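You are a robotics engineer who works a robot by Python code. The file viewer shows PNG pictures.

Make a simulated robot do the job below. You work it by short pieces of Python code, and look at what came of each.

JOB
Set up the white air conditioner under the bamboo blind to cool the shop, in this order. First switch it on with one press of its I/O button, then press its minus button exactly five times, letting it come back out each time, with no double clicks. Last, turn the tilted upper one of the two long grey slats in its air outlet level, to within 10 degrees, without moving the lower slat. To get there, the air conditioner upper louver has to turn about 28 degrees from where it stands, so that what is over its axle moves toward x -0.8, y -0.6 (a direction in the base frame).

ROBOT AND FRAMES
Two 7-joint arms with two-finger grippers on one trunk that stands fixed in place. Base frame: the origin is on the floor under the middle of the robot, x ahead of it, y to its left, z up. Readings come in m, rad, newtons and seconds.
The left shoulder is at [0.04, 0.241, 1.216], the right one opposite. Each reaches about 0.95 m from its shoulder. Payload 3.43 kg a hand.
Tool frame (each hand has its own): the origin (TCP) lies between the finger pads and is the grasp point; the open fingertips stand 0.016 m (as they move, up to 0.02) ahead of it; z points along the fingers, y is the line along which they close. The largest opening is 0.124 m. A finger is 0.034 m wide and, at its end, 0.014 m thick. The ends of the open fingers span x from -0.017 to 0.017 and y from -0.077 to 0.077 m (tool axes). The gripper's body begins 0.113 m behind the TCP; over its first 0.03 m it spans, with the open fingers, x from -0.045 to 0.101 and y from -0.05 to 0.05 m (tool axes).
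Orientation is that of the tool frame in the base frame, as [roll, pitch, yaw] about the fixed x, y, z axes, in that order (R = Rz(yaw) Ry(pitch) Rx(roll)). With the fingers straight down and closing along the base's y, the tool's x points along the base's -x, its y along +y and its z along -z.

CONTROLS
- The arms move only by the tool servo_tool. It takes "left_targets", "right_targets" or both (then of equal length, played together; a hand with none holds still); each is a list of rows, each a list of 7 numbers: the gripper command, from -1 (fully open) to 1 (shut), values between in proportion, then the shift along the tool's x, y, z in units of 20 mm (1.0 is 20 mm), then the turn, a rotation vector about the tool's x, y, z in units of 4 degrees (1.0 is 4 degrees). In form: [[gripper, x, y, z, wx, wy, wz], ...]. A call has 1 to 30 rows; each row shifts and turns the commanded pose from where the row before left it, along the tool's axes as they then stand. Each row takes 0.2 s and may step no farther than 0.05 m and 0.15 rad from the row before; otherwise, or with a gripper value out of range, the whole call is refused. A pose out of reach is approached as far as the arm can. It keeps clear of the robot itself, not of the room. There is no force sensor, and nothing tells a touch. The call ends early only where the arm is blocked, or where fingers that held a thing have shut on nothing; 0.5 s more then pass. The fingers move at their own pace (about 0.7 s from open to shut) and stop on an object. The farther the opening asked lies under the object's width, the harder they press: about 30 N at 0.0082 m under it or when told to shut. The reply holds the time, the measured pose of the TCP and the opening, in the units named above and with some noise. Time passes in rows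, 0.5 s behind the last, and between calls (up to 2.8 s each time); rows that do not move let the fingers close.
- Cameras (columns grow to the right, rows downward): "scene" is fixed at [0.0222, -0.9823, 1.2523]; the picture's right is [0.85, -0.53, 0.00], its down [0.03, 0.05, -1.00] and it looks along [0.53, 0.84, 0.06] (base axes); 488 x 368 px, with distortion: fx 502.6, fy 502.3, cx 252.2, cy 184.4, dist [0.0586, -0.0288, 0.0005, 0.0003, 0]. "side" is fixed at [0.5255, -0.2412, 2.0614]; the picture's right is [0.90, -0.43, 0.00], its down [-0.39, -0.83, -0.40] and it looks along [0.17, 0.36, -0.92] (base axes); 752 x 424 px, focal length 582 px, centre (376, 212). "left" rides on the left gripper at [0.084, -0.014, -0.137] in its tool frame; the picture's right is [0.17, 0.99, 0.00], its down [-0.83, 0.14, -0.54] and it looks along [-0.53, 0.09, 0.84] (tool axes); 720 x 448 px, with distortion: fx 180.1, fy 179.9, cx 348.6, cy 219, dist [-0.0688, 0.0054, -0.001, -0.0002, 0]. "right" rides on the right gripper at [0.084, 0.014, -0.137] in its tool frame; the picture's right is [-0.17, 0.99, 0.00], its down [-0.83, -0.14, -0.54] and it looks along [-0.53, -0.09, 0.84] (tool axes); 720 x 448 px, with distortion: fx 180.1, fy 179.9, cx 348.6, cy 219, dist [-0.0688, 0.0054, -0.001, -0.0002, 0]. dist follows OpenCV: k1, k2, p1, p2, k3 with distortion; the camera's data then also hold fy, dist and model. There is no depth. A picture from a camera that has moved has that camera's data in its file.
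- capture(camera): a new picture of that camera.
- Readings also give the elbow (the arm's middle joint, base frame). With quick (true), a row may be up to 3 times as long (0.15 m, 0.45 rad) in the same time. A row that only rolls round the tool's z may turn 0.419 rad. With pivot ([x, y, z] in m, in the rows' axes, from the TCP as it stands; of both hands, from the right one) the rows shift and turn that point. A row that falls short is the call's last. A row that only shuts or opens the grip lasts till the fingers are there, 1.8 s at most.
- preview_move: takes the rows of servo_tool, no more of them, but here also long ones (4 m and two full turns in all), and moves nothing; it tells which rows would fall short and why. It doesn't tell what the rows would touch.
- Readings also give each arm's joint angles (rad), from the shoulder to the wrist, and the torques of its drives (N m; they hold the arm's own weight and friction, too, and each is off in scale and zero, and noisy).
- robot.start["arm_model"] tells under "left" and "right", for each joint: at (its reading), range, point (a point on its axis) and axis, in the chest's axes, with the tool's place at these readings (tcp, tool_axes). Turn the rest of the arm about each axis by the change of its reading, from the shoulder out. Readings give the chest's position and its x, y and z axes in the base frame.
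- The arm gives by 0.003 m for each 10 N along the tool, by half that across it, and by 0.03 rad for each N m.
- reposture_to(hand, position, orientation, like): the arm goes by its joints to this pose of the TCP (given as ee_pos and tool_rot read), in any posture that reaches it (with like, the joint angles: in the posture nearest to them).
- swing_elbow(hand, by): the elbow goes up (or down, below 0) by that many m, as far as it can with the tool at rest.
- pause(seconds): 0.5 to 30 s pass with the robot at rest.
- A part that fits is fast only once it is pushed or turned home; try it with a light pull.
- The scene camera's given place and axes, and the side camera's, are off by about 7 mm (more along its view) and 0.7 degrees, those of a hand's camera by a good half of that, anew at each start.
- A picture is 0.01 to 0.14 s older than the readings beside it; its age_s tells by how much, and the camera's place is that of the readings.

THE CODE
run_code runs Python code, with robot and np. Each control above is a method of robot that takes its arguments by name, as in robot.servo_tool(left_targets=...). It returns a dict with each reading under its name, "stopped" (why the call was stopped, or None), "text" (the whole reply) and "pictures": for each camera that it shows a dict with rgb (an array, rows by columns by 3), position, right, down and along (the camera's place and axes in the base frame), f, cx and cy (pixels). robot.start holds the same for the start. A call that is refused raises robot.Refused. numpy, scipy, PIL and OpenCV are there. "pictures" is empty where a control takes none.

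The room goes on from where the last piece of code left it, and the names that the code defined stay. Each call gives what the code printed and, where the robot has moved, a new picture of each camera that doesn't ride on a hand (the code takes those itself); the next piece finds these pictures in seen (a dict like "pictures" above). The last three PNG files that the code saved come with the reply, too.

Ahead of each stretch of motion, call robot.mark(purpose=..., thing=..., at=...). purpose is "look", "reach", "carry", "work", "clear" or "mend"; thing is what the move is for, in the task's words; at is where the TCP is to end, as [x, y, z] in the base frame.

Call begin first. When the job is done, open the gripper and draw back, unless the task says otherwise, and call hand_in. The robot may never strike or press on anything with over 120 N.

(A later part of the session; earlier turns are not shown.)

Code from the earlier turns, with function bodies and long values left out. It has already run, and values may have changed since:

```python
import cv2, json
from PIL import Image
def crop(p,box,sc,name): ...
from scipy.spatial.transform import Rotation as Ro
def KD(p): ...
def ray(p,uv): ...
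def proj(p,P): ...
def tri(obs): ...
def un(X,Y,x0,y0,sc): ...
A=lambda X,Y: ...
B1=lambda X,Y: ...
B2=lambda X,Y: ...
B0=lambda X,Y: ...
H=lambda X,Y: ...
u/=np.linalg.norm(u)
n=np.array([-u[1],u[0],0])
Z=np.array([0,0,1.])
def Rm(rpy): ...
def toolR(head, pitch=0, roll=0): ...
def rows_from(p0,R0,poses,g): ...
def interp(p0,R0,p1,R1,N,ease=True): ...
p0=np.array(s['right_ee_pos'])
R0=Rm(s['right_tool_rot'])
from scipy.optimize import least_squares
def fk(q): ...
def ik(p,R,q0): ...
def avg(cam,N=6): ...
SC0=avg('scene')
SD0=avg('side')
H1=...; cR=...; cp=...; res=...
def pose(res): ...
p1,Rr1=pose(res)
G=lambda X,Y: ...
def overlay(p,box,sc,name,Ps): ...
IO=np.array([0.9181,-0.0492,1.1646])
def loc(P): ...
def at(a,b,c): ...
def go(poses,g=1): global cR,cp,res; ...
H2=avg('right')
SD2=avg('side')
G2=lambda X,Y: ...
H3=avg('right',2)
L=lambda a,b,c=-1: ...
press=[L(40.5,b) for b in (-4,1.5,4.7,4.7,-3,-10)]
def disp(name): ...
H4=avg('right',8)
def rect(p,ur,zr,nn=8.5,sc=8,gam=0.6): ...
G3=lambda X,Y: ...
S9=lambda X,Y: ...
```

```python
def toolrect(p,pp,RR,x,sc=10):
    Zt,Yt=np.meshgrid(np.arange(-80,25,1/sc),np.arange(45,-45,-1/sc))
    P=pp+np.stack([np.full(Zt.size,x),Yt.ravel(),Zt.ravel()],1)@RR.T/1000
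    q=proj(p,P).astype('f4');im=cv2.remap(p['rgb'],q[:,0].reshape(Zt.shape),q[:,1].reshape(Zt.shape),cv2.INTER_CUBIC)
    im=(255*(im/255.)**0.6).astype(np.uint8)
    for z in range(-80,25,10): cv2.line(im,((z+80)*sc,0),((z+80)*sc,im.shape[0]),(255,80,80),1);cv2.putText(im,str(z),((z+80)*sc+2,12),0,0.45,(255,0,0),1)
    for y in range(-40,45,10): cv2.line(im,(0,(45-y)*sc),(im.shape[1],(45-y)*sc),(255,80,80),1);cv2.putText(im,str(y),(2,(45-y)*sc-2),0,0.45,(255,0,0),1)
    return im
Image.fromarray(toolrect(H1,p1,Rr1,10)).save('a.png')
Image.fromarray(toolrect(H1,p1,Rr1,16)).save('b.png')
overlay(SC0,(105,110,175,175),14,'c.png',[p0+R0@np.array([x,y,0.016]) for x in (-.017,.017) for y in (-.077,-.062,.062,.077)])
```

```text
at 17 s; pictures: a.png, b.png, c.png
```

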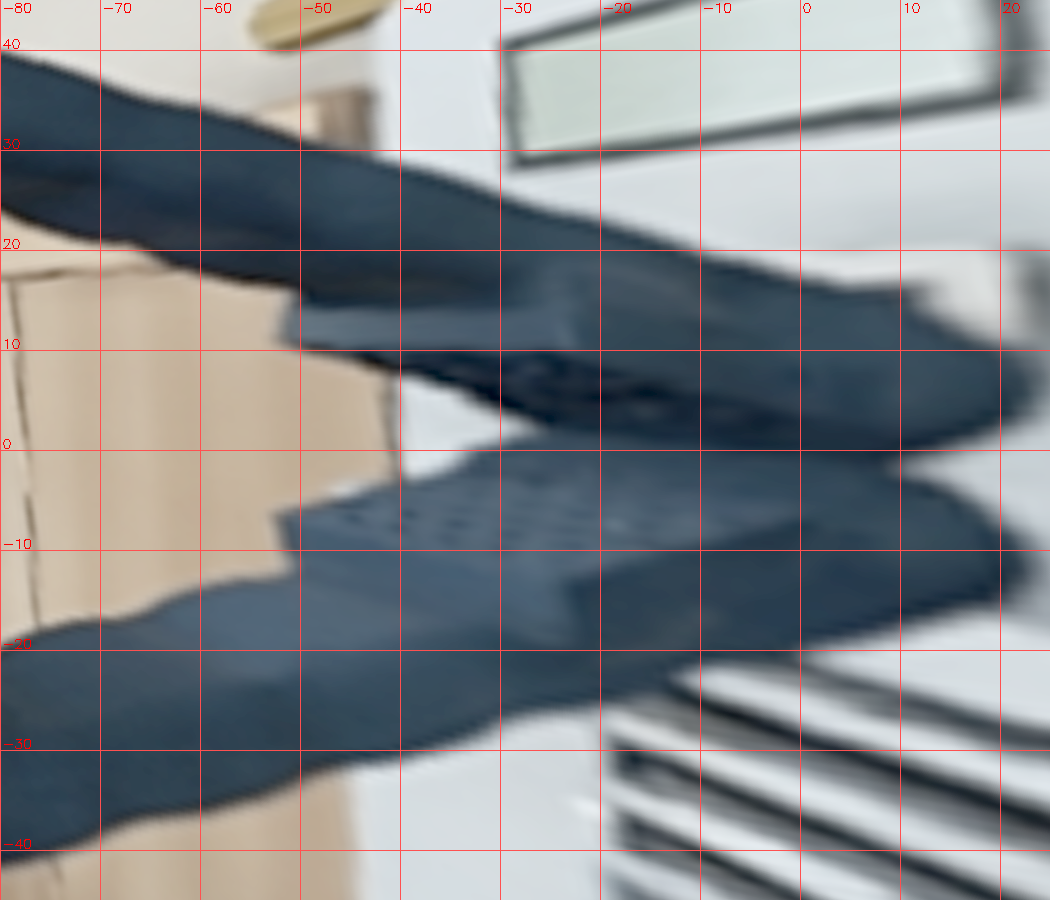

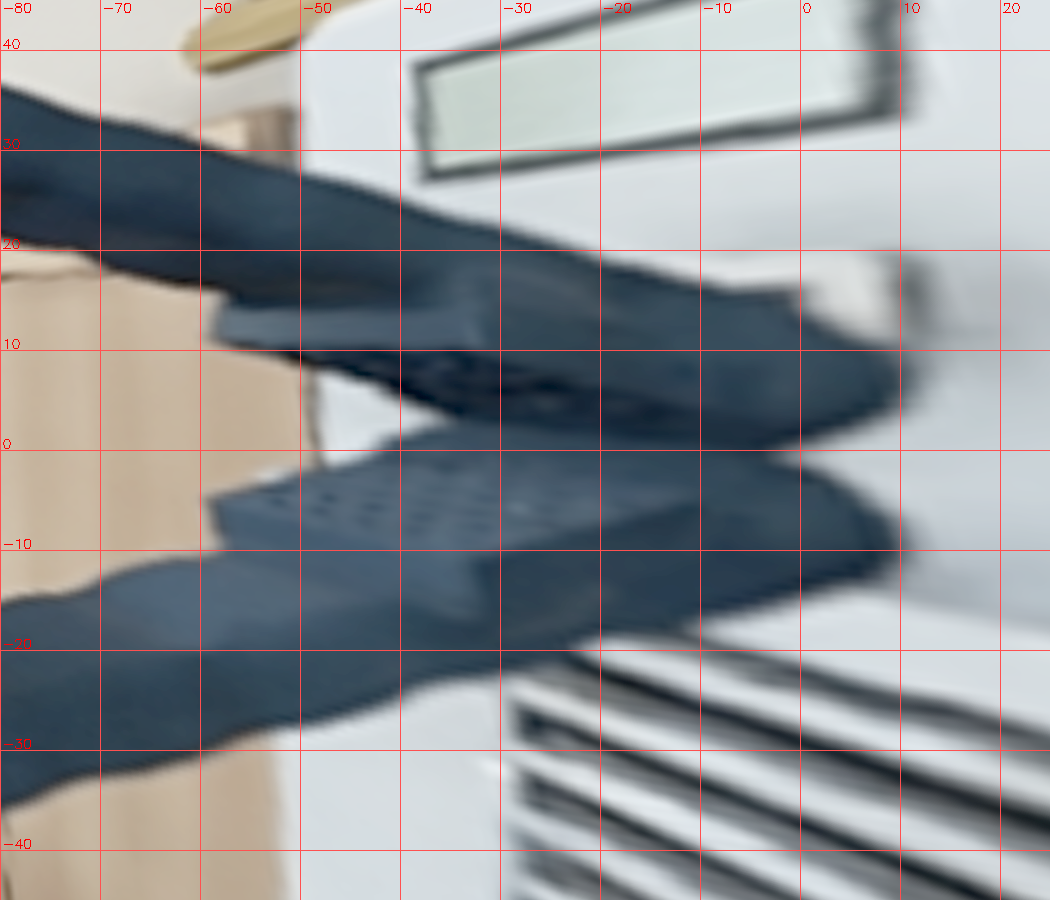

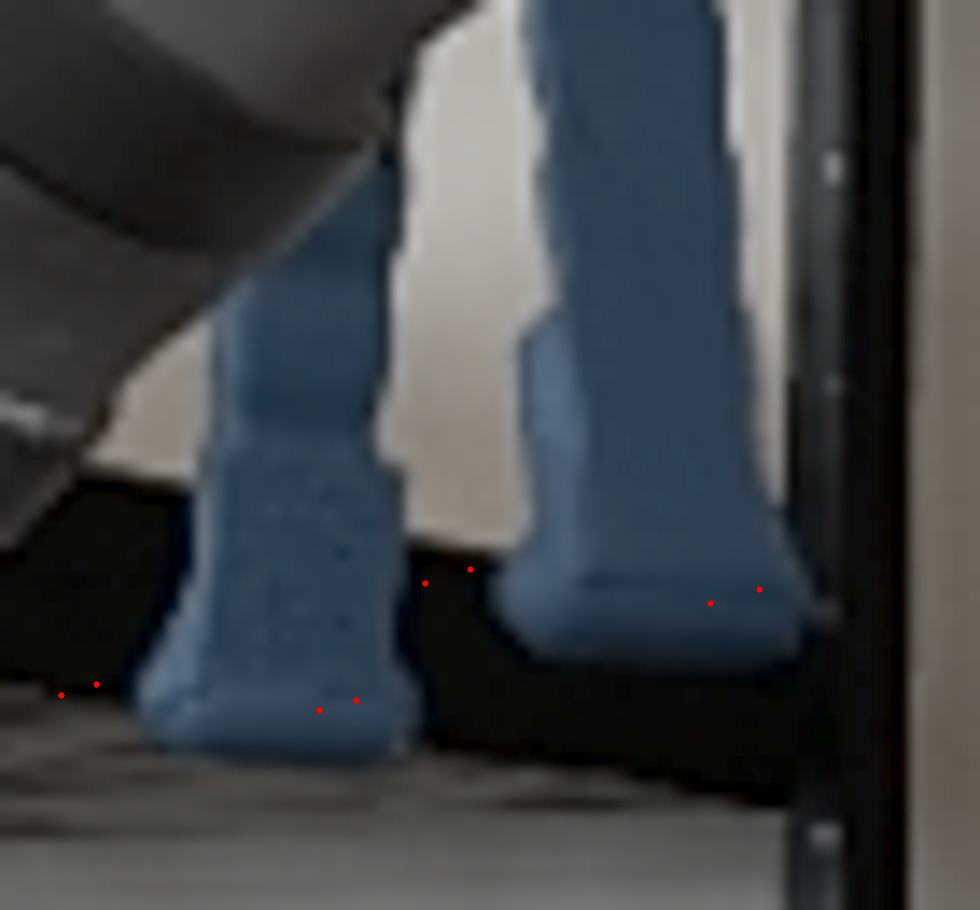

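```python
from scipy.interpolate import CubicSpline
cc=np.array([0,-0.0075,0.009])
c0=loc(cp+cR@cc);print(c0)
def plan(head,uu):
    R2=toolR(head,16,90);rv=Ro.from_matrix(cR.T@R2).as_rotvec()
    k=np.array([c0,[c0[0]-15,-32,8],[(c0[0]+uu)/2-10,-40,40],[uu+8,-30,55],[uu,-8,56]])
    sp=CubicSpline([0,.22,.5,.76,1],k,bc_type='natural');P=[]
    for t in np.linspace(0,1,11)[1:]:
        R=cR@Ro.from_rotvec(rv*min(1,t/0.7)).as_matrix();P.append((at(*sp(t))-R@cc,R))
    return P,R2
for head in (36.4,33):
    P,R2=plan(head,-80)
    more=[(at(-80,-9,43)-R2@cc,R2),(at(-80,-12,56)-R2@cc,R2),(at(-80,-50,70)-R2@cc,R2),(at(-80,-130,80)-R2@cc,R2)]
    print(head,robot.preview_move(right_targets=rows_from(cp,cR,P+more,1))['text'])
    q=np.array(res['right_joint angles'])
    for p,R in P+more:
        q,e=ik(p,R,q);print(loc(p+R@cc).round(0),q.round(2))
```

```text
[ 39.5326 -17.4435  -7.9934]
36.4 every row is in reach
[ 35. -24.  -2.] [ 1.43  0.36 -1.3   0.86 -1.6   0.22 -1.89]
[ 27. -31.   6.] [ 1.47  0.39 -1.35  0.92 -1.67  0.25 -1.79]
[ 12. -36.  17.] [ 1.51  0.42 -1.38  0.99 -1.78  0.3  -1.66]
[ -8. -39.  29.] [ 1.54  0.43 -1.41  1.06 -1.88  0.36 -1.55]
[-30. -40.  40.] [ 1.58  0.43 -1.42  1.1  -1.93  0.42 -1.48]
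[-50. -38.  48.] [ 1.61  0.42 -1.44  1.12 -1.94  0.47 -1.47]
[-65. -34.  53.] [ 1.63  0.39 -1.44  1.11 -1.91  0.52 -1.51]
[-75. -27.  56.] [ 1.64  0.37 -1.45  1.1  -1.93  0.52 -1.48]
[-79. -18.  56.] [ 1.64  0.34 -1.45  1.06 -1.92  0.52 -1.5 ]
[-80.  -8.  56.] [ 1.64  0.3  -1.44  1.   -1.88  0.52 -1.55]
[-80.  -9.  43.] [ 1.62  0.31 -1.44  1.02 -1.9   0.5  -1.52]
[-80. -12.  56.] [ 1.64  0.32 -1.44  1.03 -1.9   0.52 -1.53]
[-80. -50.  70.] [ 1.66  0.44 -1.44  1.22 -2.02  0.56 -1.38]
[ -80. -130.   80.] [ 1.67  0.66 -1.42  1.56 -2.17  0.65 -1.22]
33 every row is in reach
[ 35. -24.  -2.] [ 1.44  0.36 -1.32  0.87 -1.67  0.21 -1.81]
[ 27. -31.   6.] [ 1.47  0.39 -1.34  0.94 -1.81  0.26 -1.65]
[ 12. -36.  17.] [ 1.49  0.42 -1.34  1.01 -1.96  0.33 -1.51]
[ -8. -39.  29.] [ 1.51  0.43 -1.34  1.08 -2.08  0.41 -1.41]
[-30. -40.  40.] [ 1.54  0.43 -1.35  1.13 -2.15  0.48 -1.35]
[-50. -38.  48.] [ 1.57  0.41 -1.37  1.16 -2.17  0.54 -1.33]
[-65. -34.  53.] [ 1.6   0.39 -1.38  1.15 -2.15  0.59 -1.34]
[-75. -27.  56.] [ 1.61  0.36 -1.38  1.14 -2.17  0.6  -1.32]
[-79. -18.  56.] [ 1.61  0.33 -1.38  1.1  -2.16  0.59 -1.33]
[-80.  -8.  56.] [ 1.61  0.3  -1.38  1.04 -2.13  0.58 -1.37]
[-80.  -9.  43.] [ 1.59  0.31 -1.38  1.06 -2.16  0.57 -1.35]
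[-80. -12.  56.] [ 1.61  0.31 -1.38  1.07 -2.14  0.59 -1.35]
[-80. -50.  70.] [ 1.62  0.43 -1.37  1.26 -2.24  0.65 -1.25]
[ -80. -130.   80.] [ 1.62  0.65 -1.35  1.59 -2.35  0.75 -1.13]
at 17 s; pictures: scene, side
```

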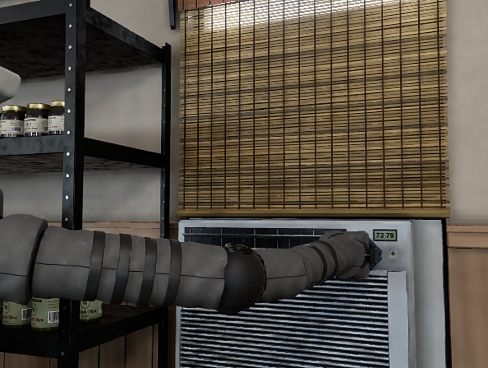

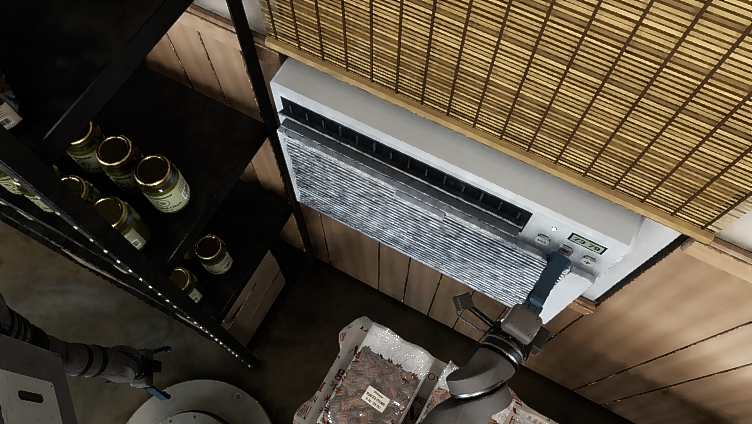

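```python
P,R2=plan(36.4,-80)
robot.mark(purpose='reach',thing='upper slat',at=list(map(float,P[-1][0])))
go(P)
def look(name):
    p,R=pose(res);h=avg('right',8);sd=avg('side',8)
    print('capsule',loc(p+R@cc).round(1),'cam',loc(h['position']).round(1))
    Image.fromarray(np.hstack([rect(h,(-170,-20),(-45,90),sc=6),rect(sd,(-170,-20),(-65,70),sc=6)])).save(name)
    return h,sd
H5,SD5=look('a.png');Image.fromarray(H5['rgb']).save('b.png')
```

```text
t 19.8 stopped None tip cmd [-80.    0.8  61.3] meas [-81.5  -0.2  61.7] open 0.0
 q [1.689, 0.307, -1.545, 1.005, -1.799, 0.463, -1.51] tau [32.52, -1.17, 8.61, -0.6, -0.03, -1.07, -0.01]
capsule [-81.5  -9.   56.4] cam [-165.1 -142.3  116.5]
at 20 s; pictures: scene, side, a.png, b.png
```

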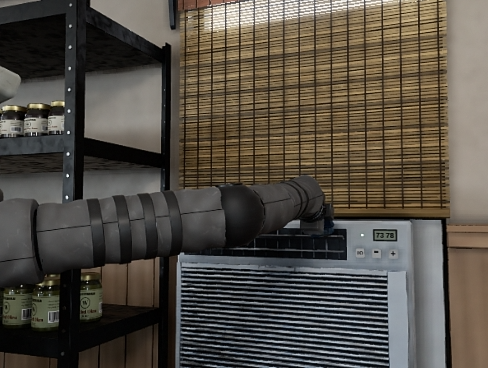

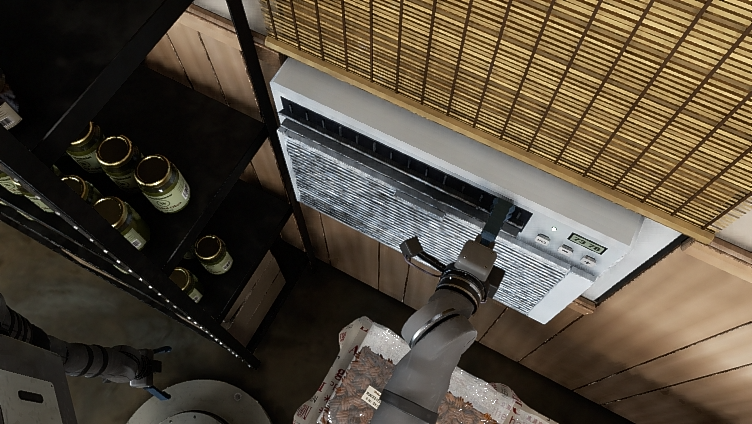

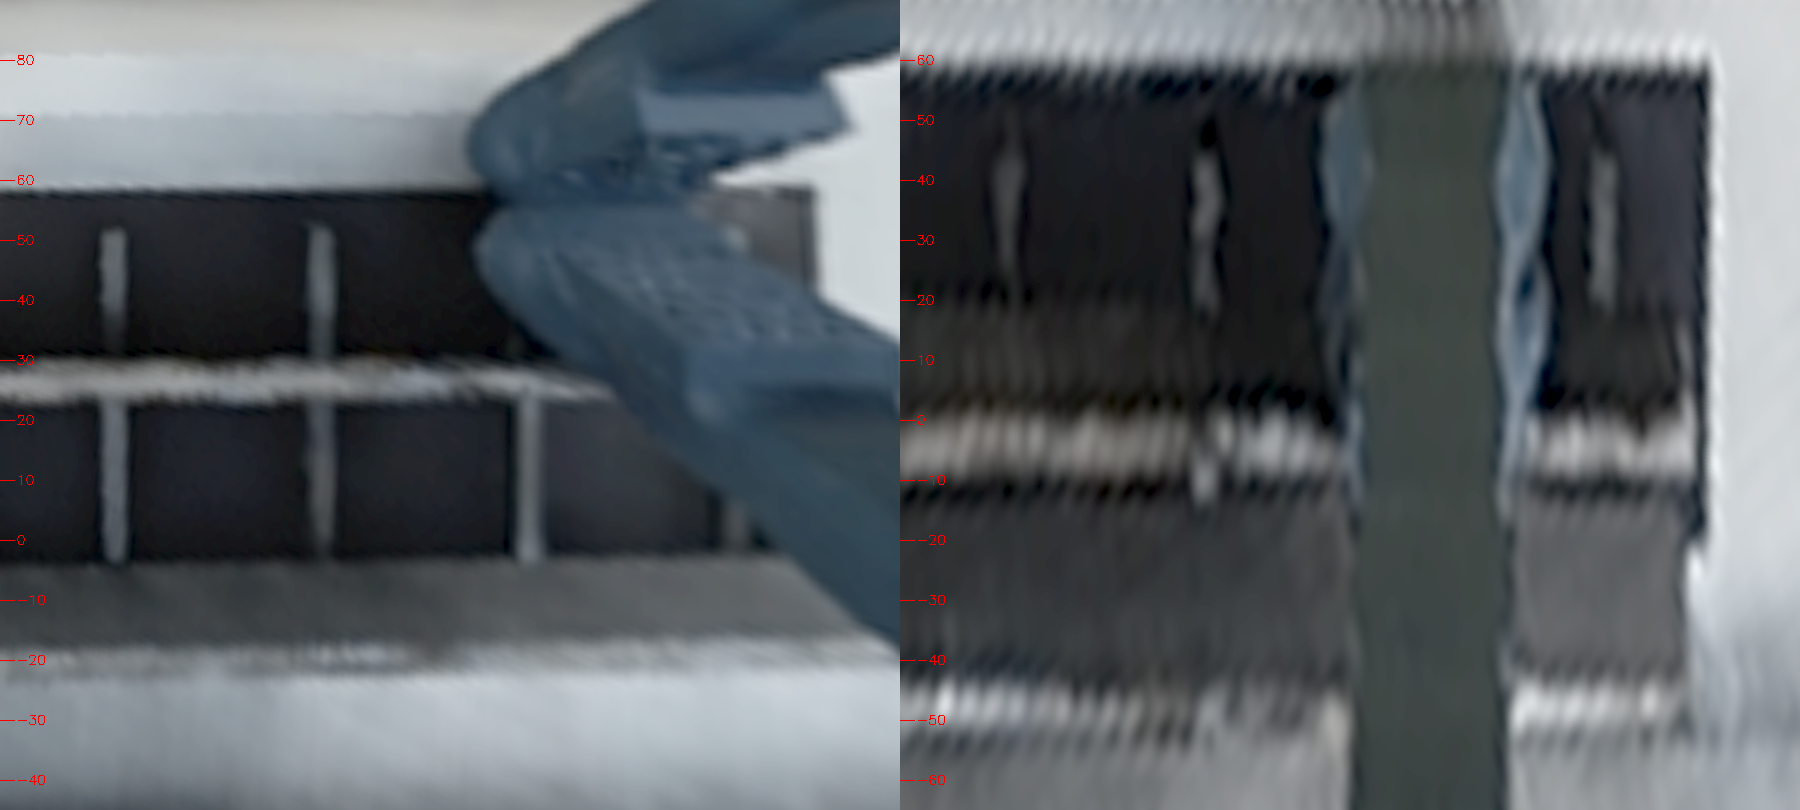

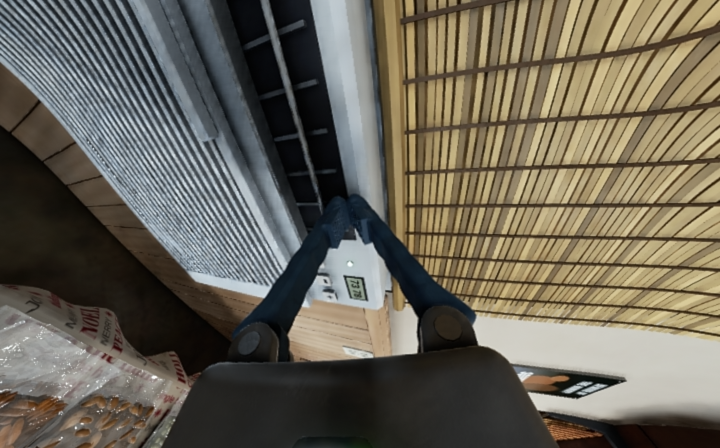

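```python
Cp=lambda b,c,a=-80:(at(a,b,c)-R2@cc,R2)
robot.mark(purpose='work',thing='upper slat',at=list(map(float,Cp(-9.5,46.5)[0])))
go([Cp(-7.5,53),Cp(-7.5,50.5),Cp(-8,49),Cp(-8.7,47.8)])
H6,SD6=look('a.png')
```

```text
t 21.0 stopped None tip cmd [-80.    0.1  53.1] meas [-80.9  -1.1  52.8] open 0.0
 q [1.679, 0.312, -1.55, 1.016, -1.817, 0.45, -1.489] tau [30.94, -0.76, 7.45, 0.07, -0.09, -0.74, 0.02]
capsule [-80.9  -9.9  47.5] cam [-165.6 -143.7  108.9]
at 21 s; pictures: scene, side, a.png
```

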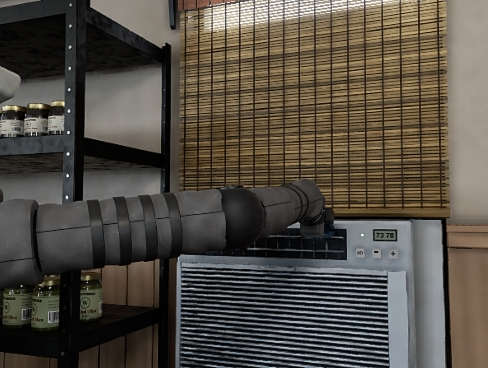

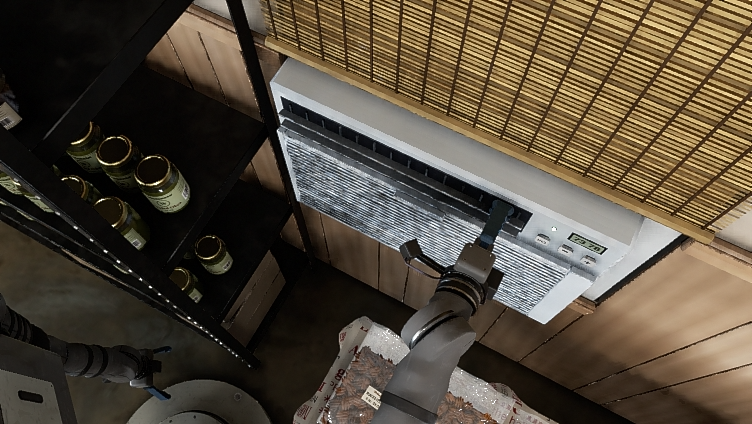

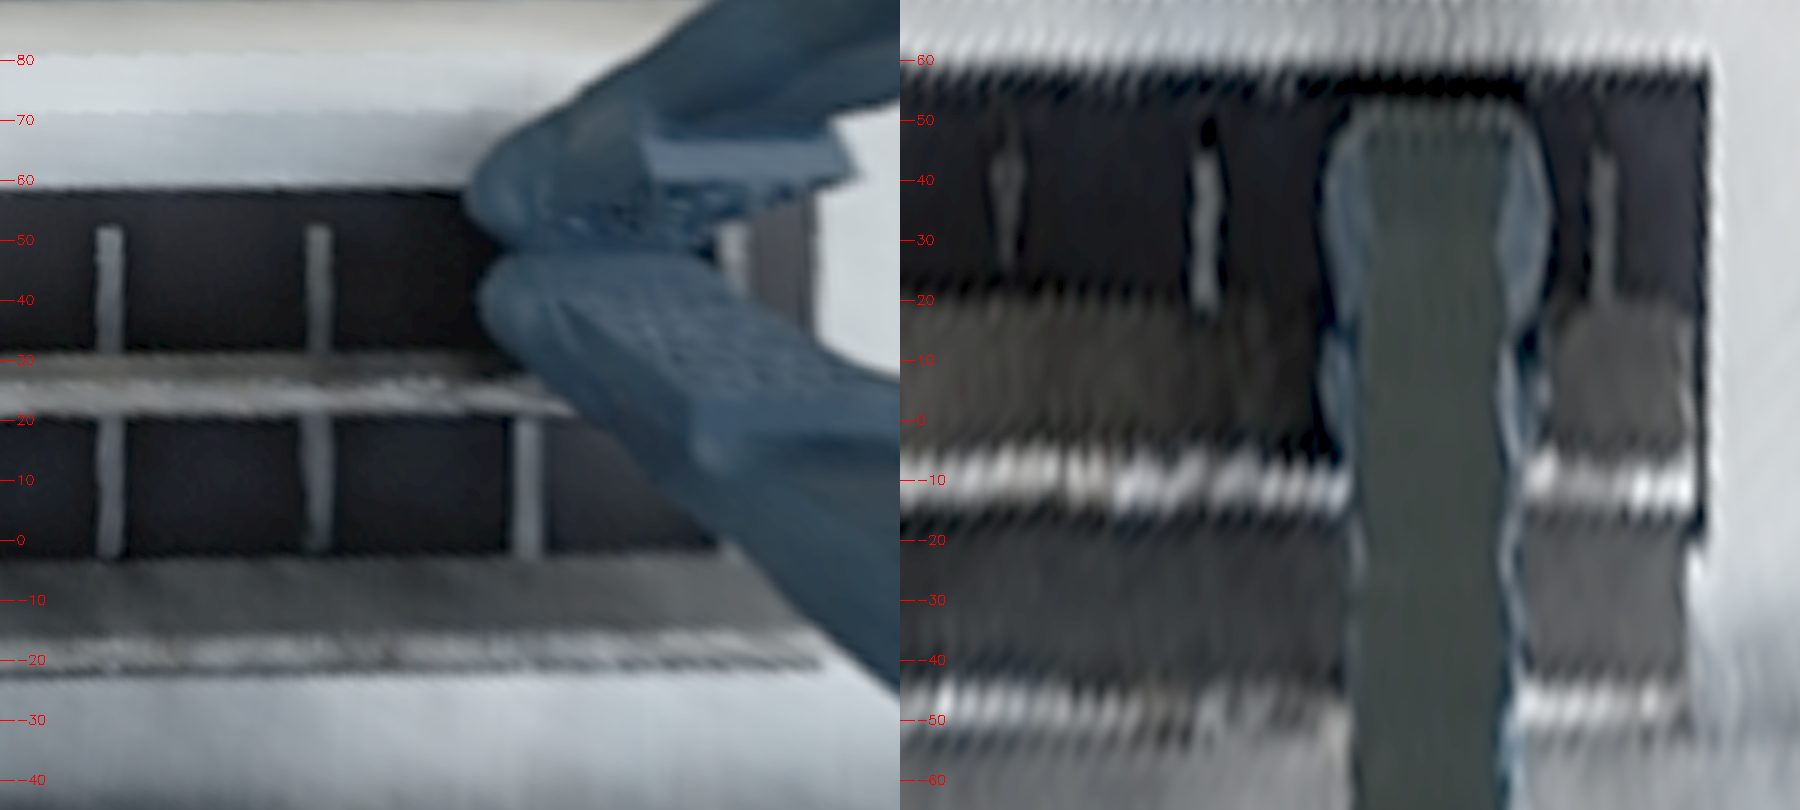

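```python
def prof(p,ur,zr=(-60,70)):
    im=rect(p,ur,zr,sc=8,gam=1.0).astype(float).mean(2);return im
def strip(p,ur):
    im=prof(p,ur);m=im.mean(1)
    col=im[int((70-50)*8):int((70-46)*8)].mean(0);v=im[:,col>np.percentile(col,93)].mean(1)
    o=np.hstack([np.tile(m[:,None],(1,110)),np.tile(v[:,None],(1,60))]);o=(255*(o/255)**0.6).astype(np.uint8);o=np.dstack([o]*3).copy()
    for z in range(-60,70,10): cv2.line(o,(0,(70-z)*8),(10,(70-z)*8),(255,0,0),1);cv2.putText(o,str(z),(12,(70-z)*8+4),0,0.4,(255,0,0),1)
    from scipy.signal import find_peaks
    from scipy.ndimage import gaussian_filter1d as gf
    for nm,a in(('  mean',m),('  vane',v)):
        g=gf(a,2,order=1)*8;pk,_=find_peaks(abs(g),height=5,prominence=3);print(nm,[(round(70-i/8,1),int(g[i])) for i in pk.tolist()])
    return o
out=[]
for k,p,ur in (('H2',H2,(-160,-60)),('H4',H4,(-125,-45)),('H5',H5,(-200,-110)),('H6',H6,(-200,-110)),('SD0',SD0,(-400,-130)),('SD5',SD5,(-400,-130)),('SD6',SD6,(-400,-130)),('SC0',SC0,(-400,-60))):
    print(k,loc(p['position']).round(1));out.append(strip(p,ur))
Image.fromarray(np.hstack(out)).save('a.png')
```

```text
H2 [-103.8 -151.9   24.4]
  mean [(59.6, -85), (58.1, 9), (45.1, 54), (41.1, -42), (32.4, -5), (3.1, 27), (0.9, 31), (-3.6, -45), (-21.1, 75), (-40.2, -8), (-44.1, 13), (-48.8, 24)]
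  vane [(59.6, -125), (58.1, 14), (55.8, 30), (48.4, -5), (45.1, 51), (43.0, -33), (41.1, -50), (32.0, 16), (4.5, -5), (0.9, 33), (-3.1, -45), (-15.5, 6), (-17.6, -36), (-21.0, 86), (-23.0, -5), (-39.6, -8), (-44.0, 7), (-48.8, 24)]
H4 [ -62.  -148.4   23.3]
  mean [(59.9, -73), (58.6, 8), (45.8, 50), (43.6, -16), (41.8, -40), (32.8, -5), (30.8, 5), (3.5, 24), (1.4, 28), (-3.2, -38), (-20.9, 69), (-40.2, -9), (-43.9, 14), (-48.5, 26)]
  vane [(59.8, -110), (58.5, 9), (56.0, 36), (47.2, -7), (45.6, 63), (43.5, -26), (41.8, -52), (30.2, 14), (7.1, -6), (3.5, 18), (1.4, 39), (-2.5, -55), (-7.9, 5), (-17.2, -32), (-20.8, 80), (-39.8, -9), (-43.8, 16), (-48.4, 32), (-52.0, -7)]
H5 [-165.1 -142.3  116.5]
  mean [(58.5, -73), (29.2, 30), (23.4, -31), (-4.4, 8), (-18.5, 21), (-23.1, 12), (-42.9, -6), (-49.9, 14)]
  vane [(58.5, -77), (51.0, 20), (37.6, -8), (29.4, 28), (23.8, -23), (-3.0, -7), (-18.5, 21), (-22.9, 12), (-43.4, -8), (-49.8, 17)]
H6 [-165.6 -143.7  108.9]
  mean [(58.9, -69), (30.8, 21), (26.2, 19), (21.1, -33), (-3.6, 9), (-16.8, 19), (-21.1, -18), (-23.2, 33), (-42.4, -7), (-49.8, 13)]
  vane [(62.2, -5), (58.9, -73), (51.8, 30), (35.8, -6), (30.6, 16), (25.6, 17), (21.4, -27), (-2.2, -6), (-4.1, 6), (-16.6, 27), (-21.5, -15), (-23.4, 26), (-41.9, -8), (-49.8, 12)]
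SD0 [ -78.5 -429.9  896.8]
  mean [(64.6, 7), (60.1, -42), (-1.4, 28), (-7.9, -32), (-13.4, 8), (-44.8, 21), (-50.1, -17), (-55.0, 6)]
  vane [(64.5, 6), (60.2, -37), (50.9, 6), (-1.0, 23), (-8.2, -27), (-13.5, 7), (-45.2, 23), (-50.6, -20), (-55.9, 6)]
SD5 [ -78.5 -429.9  896.8]
  mean [(64.6, 6), (60.1, -40), (-1.4, 25), (-7.9, -28), (-13.6, 5), (-45.0, 19), (-50.4, -15)]
  vane [(64.4, 8), (60.0, -42), (50.8, 7), (-2.0, 28), (-8.0, -30), (-13.9, 5), (-45.4, 18), (-50.6, -13)]
SD6 [ -78.5 -429.9  896.8]
  mean [(64.6, 7), (60.1, -41), (20.2, 6), (-6.9, 22), (-12.8, -24), (-45.0, 19), (-50.4, -14)]
  vane [(64.4, 7), (60.0, -41), (50.8, 7), (-6.8, 22), (-12.6, -25), (-45.1, 17), (-50.6, -12)]
SC0 [  219.3 -1274.8    87.7]
  mean [(69.6, 9), (63.5, -6), (51.5, -39), (47.5, 5), (34.4, 21), (30.5, -21), (-3.9, 22), (-8.2, -26), (-27.6, 29), (-50.4, 11), (-59.5, -13)]
  vane [(69.6, 11), (67.9, -6), (63.1, -5), (55.6, 6), (51.5, -33), (47.1, 10), (34.9, 32), (31.1, -31), (26.1, 6), (-4.1, 23), (-8.1, -21), (-24.1, -7), (-27.6, 34), (-50.2, 14), (-59.5, -11)]
at 21 s; pictures: a.png
```

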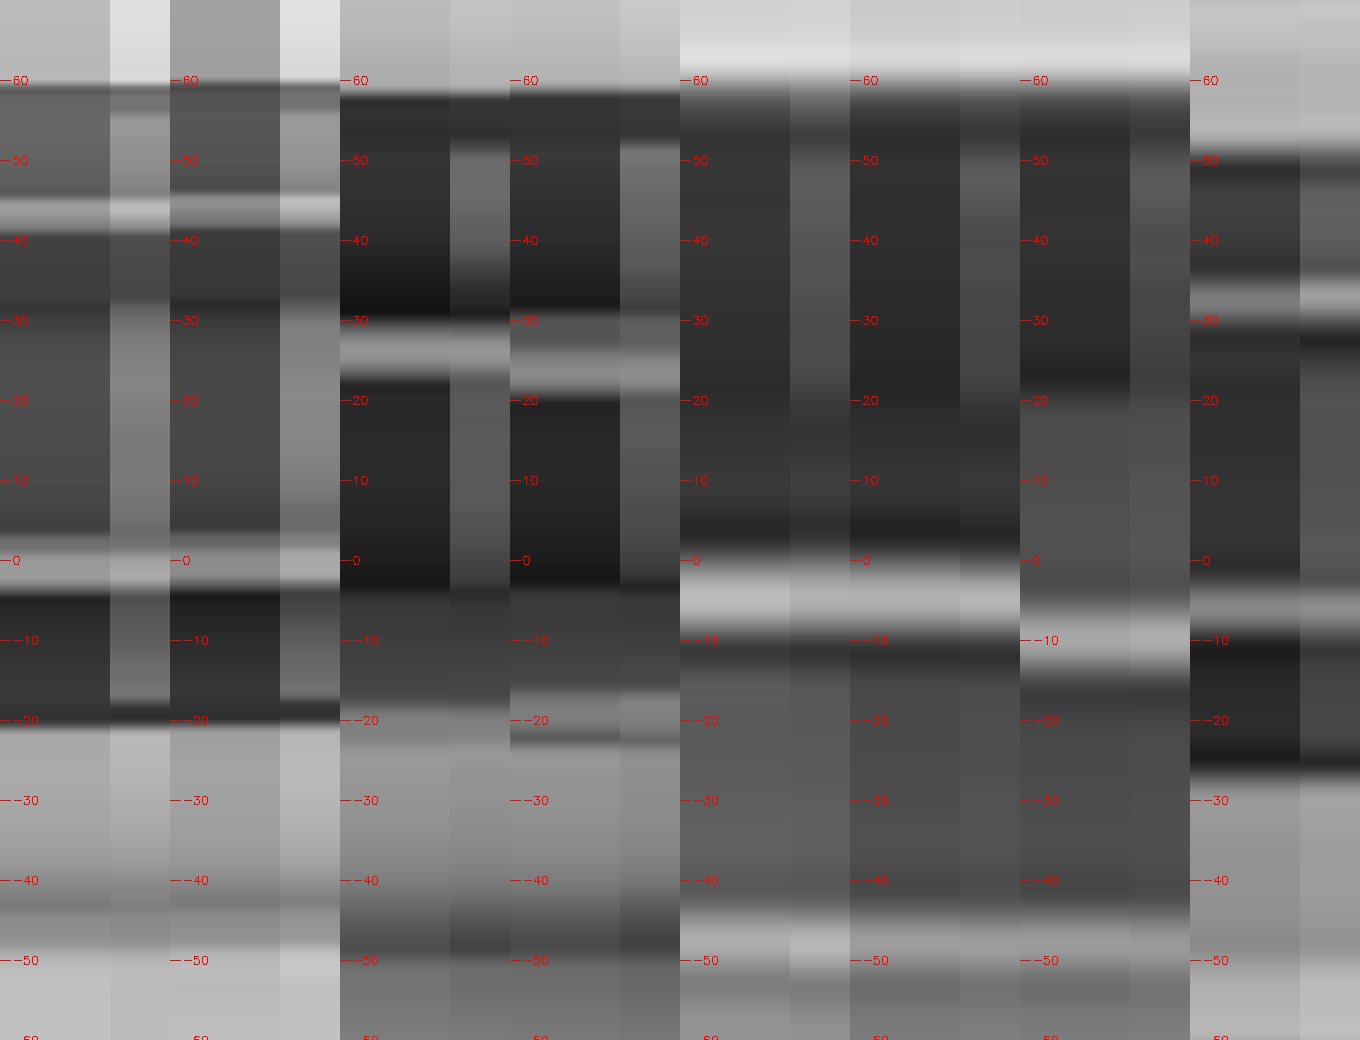

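```python
data=[(H2,0,59.6,dict(FT=45.1,FB=41.1,RB=32.2),dict(RT=3.1,FT=0.9,FB=-3.6)),
(H4,0,59.9,dict(FT=45.8,FB=41.8,RB=32.6),dict(RT=3.5,FT=1.4,FB=-3.2)),
(H5,0,58.5,dict(RT=29.2,FB=23.5),dict(RT=-3.7,FT=-18.5,FB=-23.1)),
(H6,1,58.9,dict(RT=30.7,FT=26.0,FB=21.2),dict(RT=-3.0,FT=-16.8,FB=-21.3)),
(SD5,0,60.1,dict(RT=19.3,FC=-4.65),dict(FC=-47.7)),
(SD6,1,60.1,dict(RT=20.2,FC=-9.85),dict(FC=-47.7)),
(SC0,0,51.5,dict(FC=32.45),dict(FC=-6.2))]
def corner(na,za,Lf,Lb,t,th,k):
    a=Lf if k[0]=='F' else -Lb;b={'T':t/2,'B':-t/2,'C':0}[k[1]];th=np.radians(th)
    return na-a*np.cos(th)+b*np.sin(th),za+a*np.sin(th)+b*np.cos(th)
def fit(prior):
    ns=max(d[1] for d in data)+1
    def f(x):
        na,zu,zl,Lf,Lb,t,thl,nt=x[:8];r=[]
        for i,(p,st,top,up,lo) in enumerate(data):
            c=loc(p['position']);off=x[8+ns+i];pr=lambda nn,z:c[2]+(z-c[2])*(8.5-c[1])/(nn-c[1])+off
            w=1/0.25 if c[2]<500 else 1/0.5
            r.append((pr(nt,59.7)-top)*w)
            r+=[(pr(*corner(na,zu,Lf,Lb,t,x[8+st],k))-v)*w for k,v in up.items()]
            r+=[(pr(*corner(na,zl,Lf,Lb,t,thl,k))-v)*w for k,v in lo.items()]
        r.append((nt-8.5)/0.3)
        if prior: r+=[(x[8]-28)/0.5,thl/0.5]
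        return np.array(r)
    o=least_squares(f,np.r_[-4,36,2,11,5,4,0,8.5,28,[12]*(ns-1),np.zeros(len(data))])
    sd=np.sqrt(np.diag(np.linalg.inv(o.jac.T@o.jac)))
    print('na,zu,zl,Lf,Lb,t,th_lower',o.x[:7].round(1),'upper angles',o.x[8:8+ns].round(1),'+-',sd[8:8+ns].round(1),'rms',np.sqrt(np.mean(o.fun**2)).round(2));return o.x
fit(False);x=fit(True)
for th in (28,x[9],0): print(th,corner(x[0],x[1],*x[3:6],th,'FT'))
```

```text
na,zu,zl,Lf,Lb,t,th_lower [-3.8 35.1  2.8 12.1  3.1  3.8 -0.3] upper angles [28.2 14.1] +- [0.7 0.9] rms 0.89
na,zu,zl,Lf,Lb,t,th_lower [-3.8 35.   2.7 12.2  3.   3.8 -0.1] upper angles [28.1 14.2] +- [0.4 0.9] rms 0.87
28 (np.float64(-13.651425675256272), np.float64(42.47267684215851))
14.188733375839115 (np.float64(-15.139230424539054), np.float64(39.89751757953914))
0 (np.float64(-15.982168325082858), np.float64(36.96118682599702))
at 21 s; pictures: none, as the robot has not moved
```

```python
robot.mark(purpose='work',thing='upper slat',at=list(map(float,Cp(-9.5,45.0)[0])))
go([Cp(-9.2,46.3),Cp(-9.5,45.0)])
H7,SD7=look('a.png')
out=[]
for k,p,ur in (('H7',H7,(-200,-110)),('SD7',SD7,(-400,-130))):
    print(k,loc(p['position']).round(1));out.append(strip(p,ur))
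Image.fromarray(np.hstack(out)).save('b.png')
```

```text
t 21.9 stopped None tip cmd [-80.   -0.7  50.3] meas [-80.5  -2.4  50.6] open 0.0
 q [1.676, 0.316, -1.552, 1.025, -1.827, 0.445, -1.477] tau [31.46, -1.03, 7.81, 0.46, -0.03, -0.77, 0.06]
capsule [-80.5 -11.2  45.3] cam [-165.  -143.9  106.7]
H7 [-165.  -143.9  106.7]
  mean [(59.8, -76), (32.1, 24), (24.2, 17), (19.4, -36), (-2.4, 9), (-15.0, 23), (-19.8, -25), (-22.0, 39), (-40.4, -6), (-48.6, 13), (-59.4, 10)]
  vane [(59.6, -81), (52.8, 23), (37.8, -5), (32.0, 12), (24.2, 15), (19.5, -30), (-15.1, 31), (-19.9, -28), (-22.1, 33), (-42.5, -7), (-48.5, 17), (-59.5, 8)]
SD7 [ -78.5 -429.9  896.8]
  mean [(64.6, 7), (60.1, -41), (20.2, 11), (-11.0, 17), (-16.4, -23), (-45.0, 19), (-50.4, -14)]
  vane [(64.4, 7), (60.0, -42), (50.8, 7), (19.9, 8), (-10.9, 18), (-16.2, -24), (-45.1, 17), (-50.6, -12)]
at 22 s; pictures: scene, side, a.png, b.png
```

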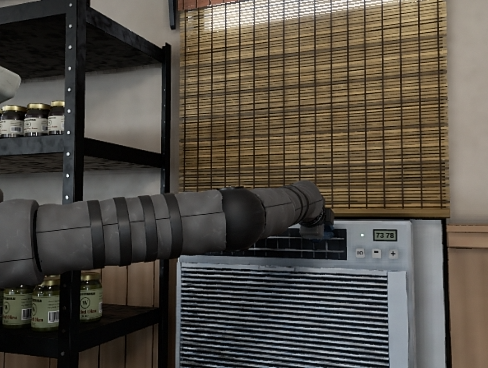

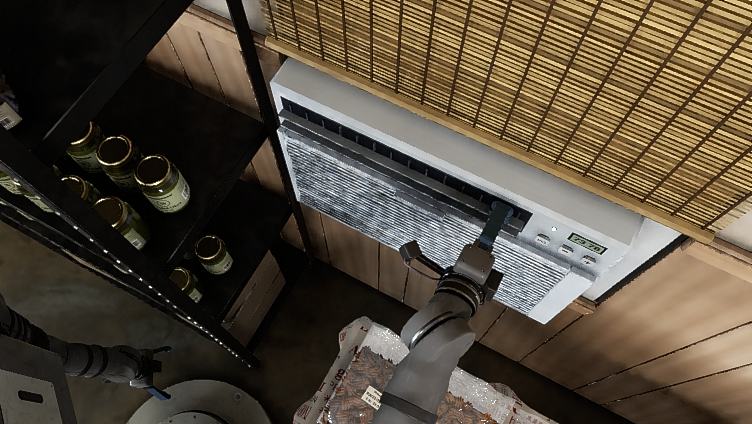

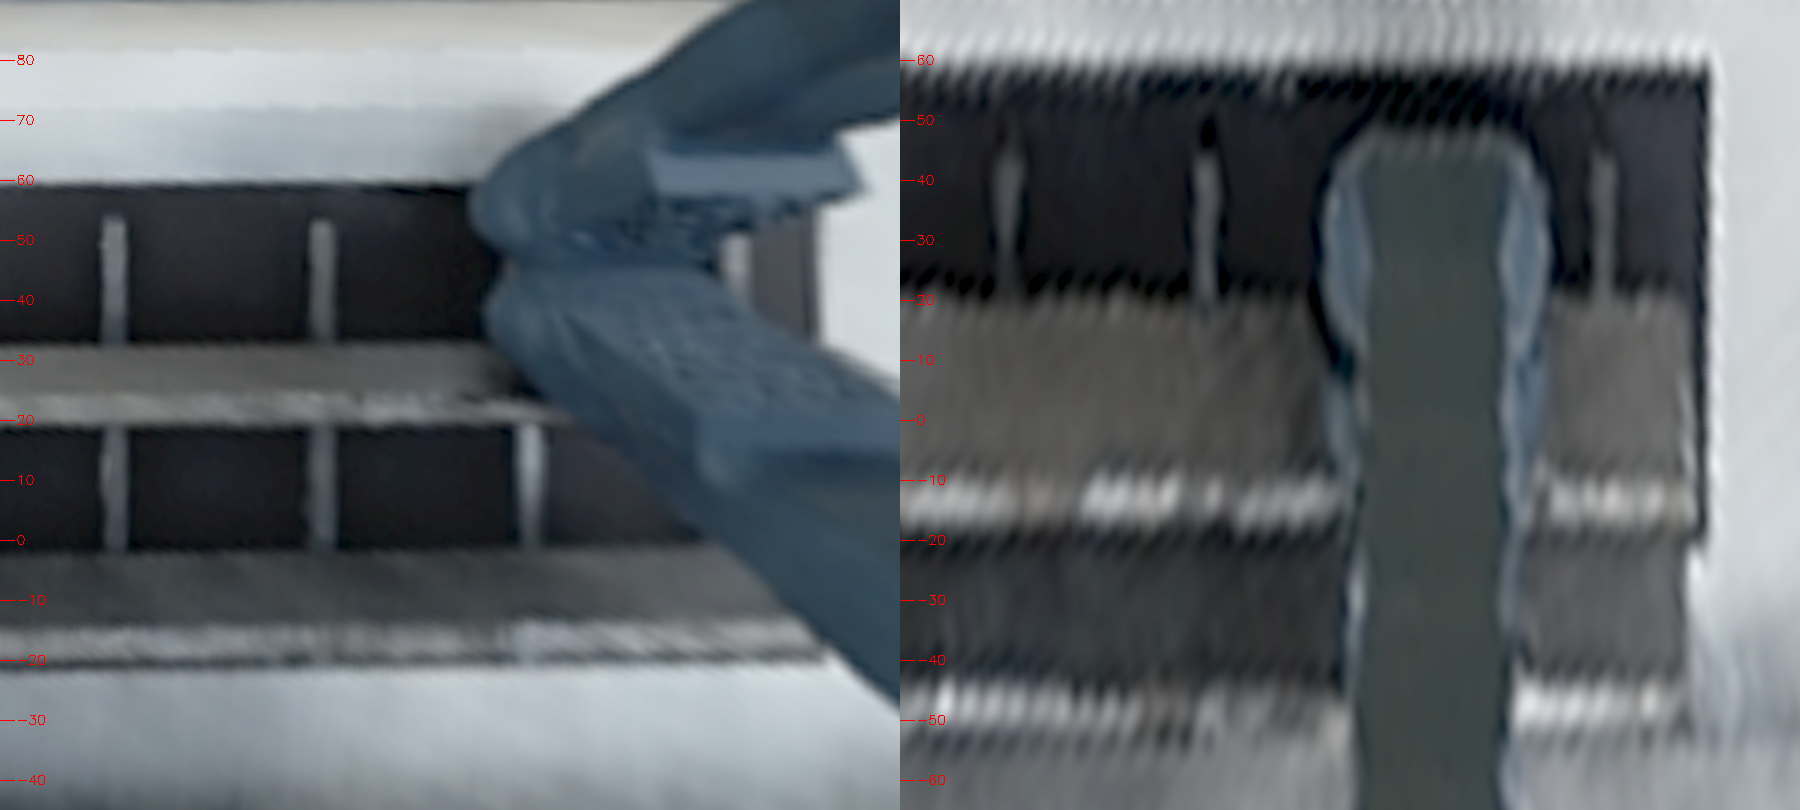

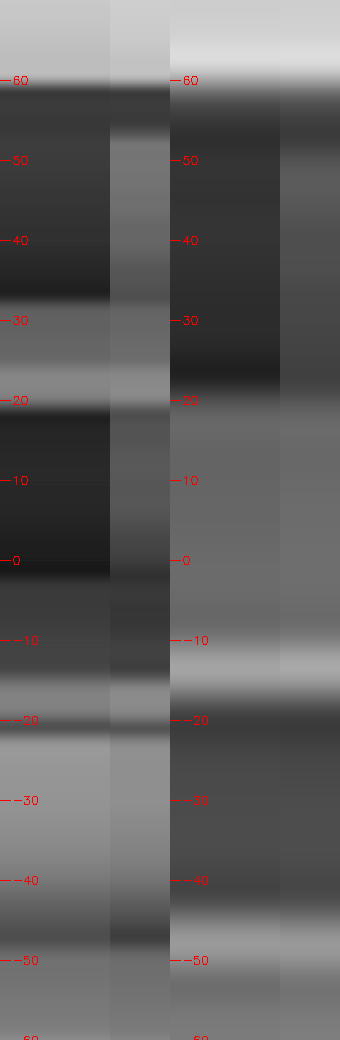

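```python
data+=[(H7,2,59.8,dict(RT=32.1,FT=24.2,FB=19.4),dict(RT=-2.0,FT=-15.0,FB=-19.8)),(SD7,2,60.1,dict(RT=20.2,FC=-13.7),dict(FC=-47.7))]
fit(False);x=fit(True)
```

```text
na,zu,zl,Lf,Lb,t,th_lower [-3.5 34.9  2.7 12.5  2.7  3.9 -0.3] upper angles [28.2 14.4  2.6] +- [0.6 0.8 1.1] rms 0.85
na,zu,zl,Lf,Lb,t,th_lower [-3.5 34.8  2.7 12.6  2.7  3.9 -0.1] upper angles [28.1 14.4  2.7] +- [0.4 0.7 1. ] rms 0.84
at 22 s; pictures: none, as the robot has not moved
```

```python
P=[Cp(-10,50),Cp(-16,57),Cp(-34,65),Cp(-62,73),Cp(-95,82),Cp(-125,90),Cp(-148,96),Cp(-160,99)]
g=[1,1,1,1,-1,-1,-1,-1]
pv=robot.preview_move(right_targets=rows_from(cp,cR,P,g));print(pv['text'])
if 'every row' in pv['text']:
    robot.mark(purpose='clear',thing='upper slat',at=list(map(float,P[-1][0])))
    go(P,g)
    H8,SD8=look('a.png');SC8=avg('scene',8)
    for k,p,ur in (('H8',H8,(-230,-110)),('SD8',SD8,(-400,-130)),('SC8',SC8,(-300,-60)),('SC0',SC0,(-300,-60))):
        print(k,loc(p['position']).round(1));strip(p,ur)
    disp('b.png');Image.fromarray(H8['rgb']).save('c.png')
```

```text
every row is in reach
t 24.1 stopped None tip cmd [ -80.  -151.2  104.3] meas [ -80.9 -150.9  103.8] open 0.1243
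 q [1.812, 0.742, -1.576, 1.648, -2.121, 0.583, -1.107] tau [27.63, -1.74, 9.32, -1.04, -0.13, -0.89, -0.01]
capsule [ -80.9 -159.7   98.5] cam [-165.6 -294.5  158.5]
H8 [-165.6 -294.5  158.5]
  mean [(57.8, -47), (31.5, 16), (25.0, 15), (20.6, -27), (-1.9, 9), (-10.5, 20), (-15.1, -25), (-22.9, 29), (-54.9, 10)]
  vane [(58.2, -46), (52.1, 14), (31.2, 7), (25.4, 14), (20.4, -20), (-10.1, 17), (-15.1, -13), (-23.2, 27), (-54.6, 13)]
SD8 [ -78.5 -429.9  896.8]
  mean [(64.6, 7), (60.1, -42), (20.2, 12), (-11.1, 21), (-16.4, -27), (-45.0, 22), (-50.4, -18)]
  vane [(64.5, 7), (60.0, -41), (50.8, 7), (19.9, 8), (-11.1, 19), (-16.4, -25), (-44.9, 22), (-50.6, -19)]
SC8 [  219.3 -1274.8    87.7]
  mean [(69.6, 5), (55.0, 5), (51.5, -29), (28.2, 21), (24.5, -22), (-3.9, 24), (-8.1, -27), (-27.5, 23), (-51.1, 11), (-59.5, -9)]
  vane [(69.6, 10), (67.9, -6), (55.5, 8), (51.5, -36), (47.0, 11), (24.9, -5), (-4.1, 34), (-7.8, -30), (-12.6, 5), (-27.6, 32), (-50.1, 15), (-59.5, -11)]
SC0 [  219.3 -1274.8    87.7]
  mean [(69.6, 10), (63.4, -5), (55.0, 5), (51.5, -43), (47.6, 5), (34.4, 27), (30.5, -27), (-3.9, 23), (-8.1, -28), (-27.5, 28), (-50.4, 10), (-59.5, -12)]
  vane [(69.6, 12), (67.9, -7), (63.0, -5), (55.6, 6), (51.5, -34), (47.1, 11), (34.8, 35), (31.0, -34), (26.0, 7), (-1.4, -5), (-4.1, 27), (-8.2, -23), (-12.5, 5), (-24.1, -7), (-27.6, 35), (-50.2, 14), (-59.5, -12)]
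at 24 s; pictures: scene, side, a.png, b.png, c.png
```

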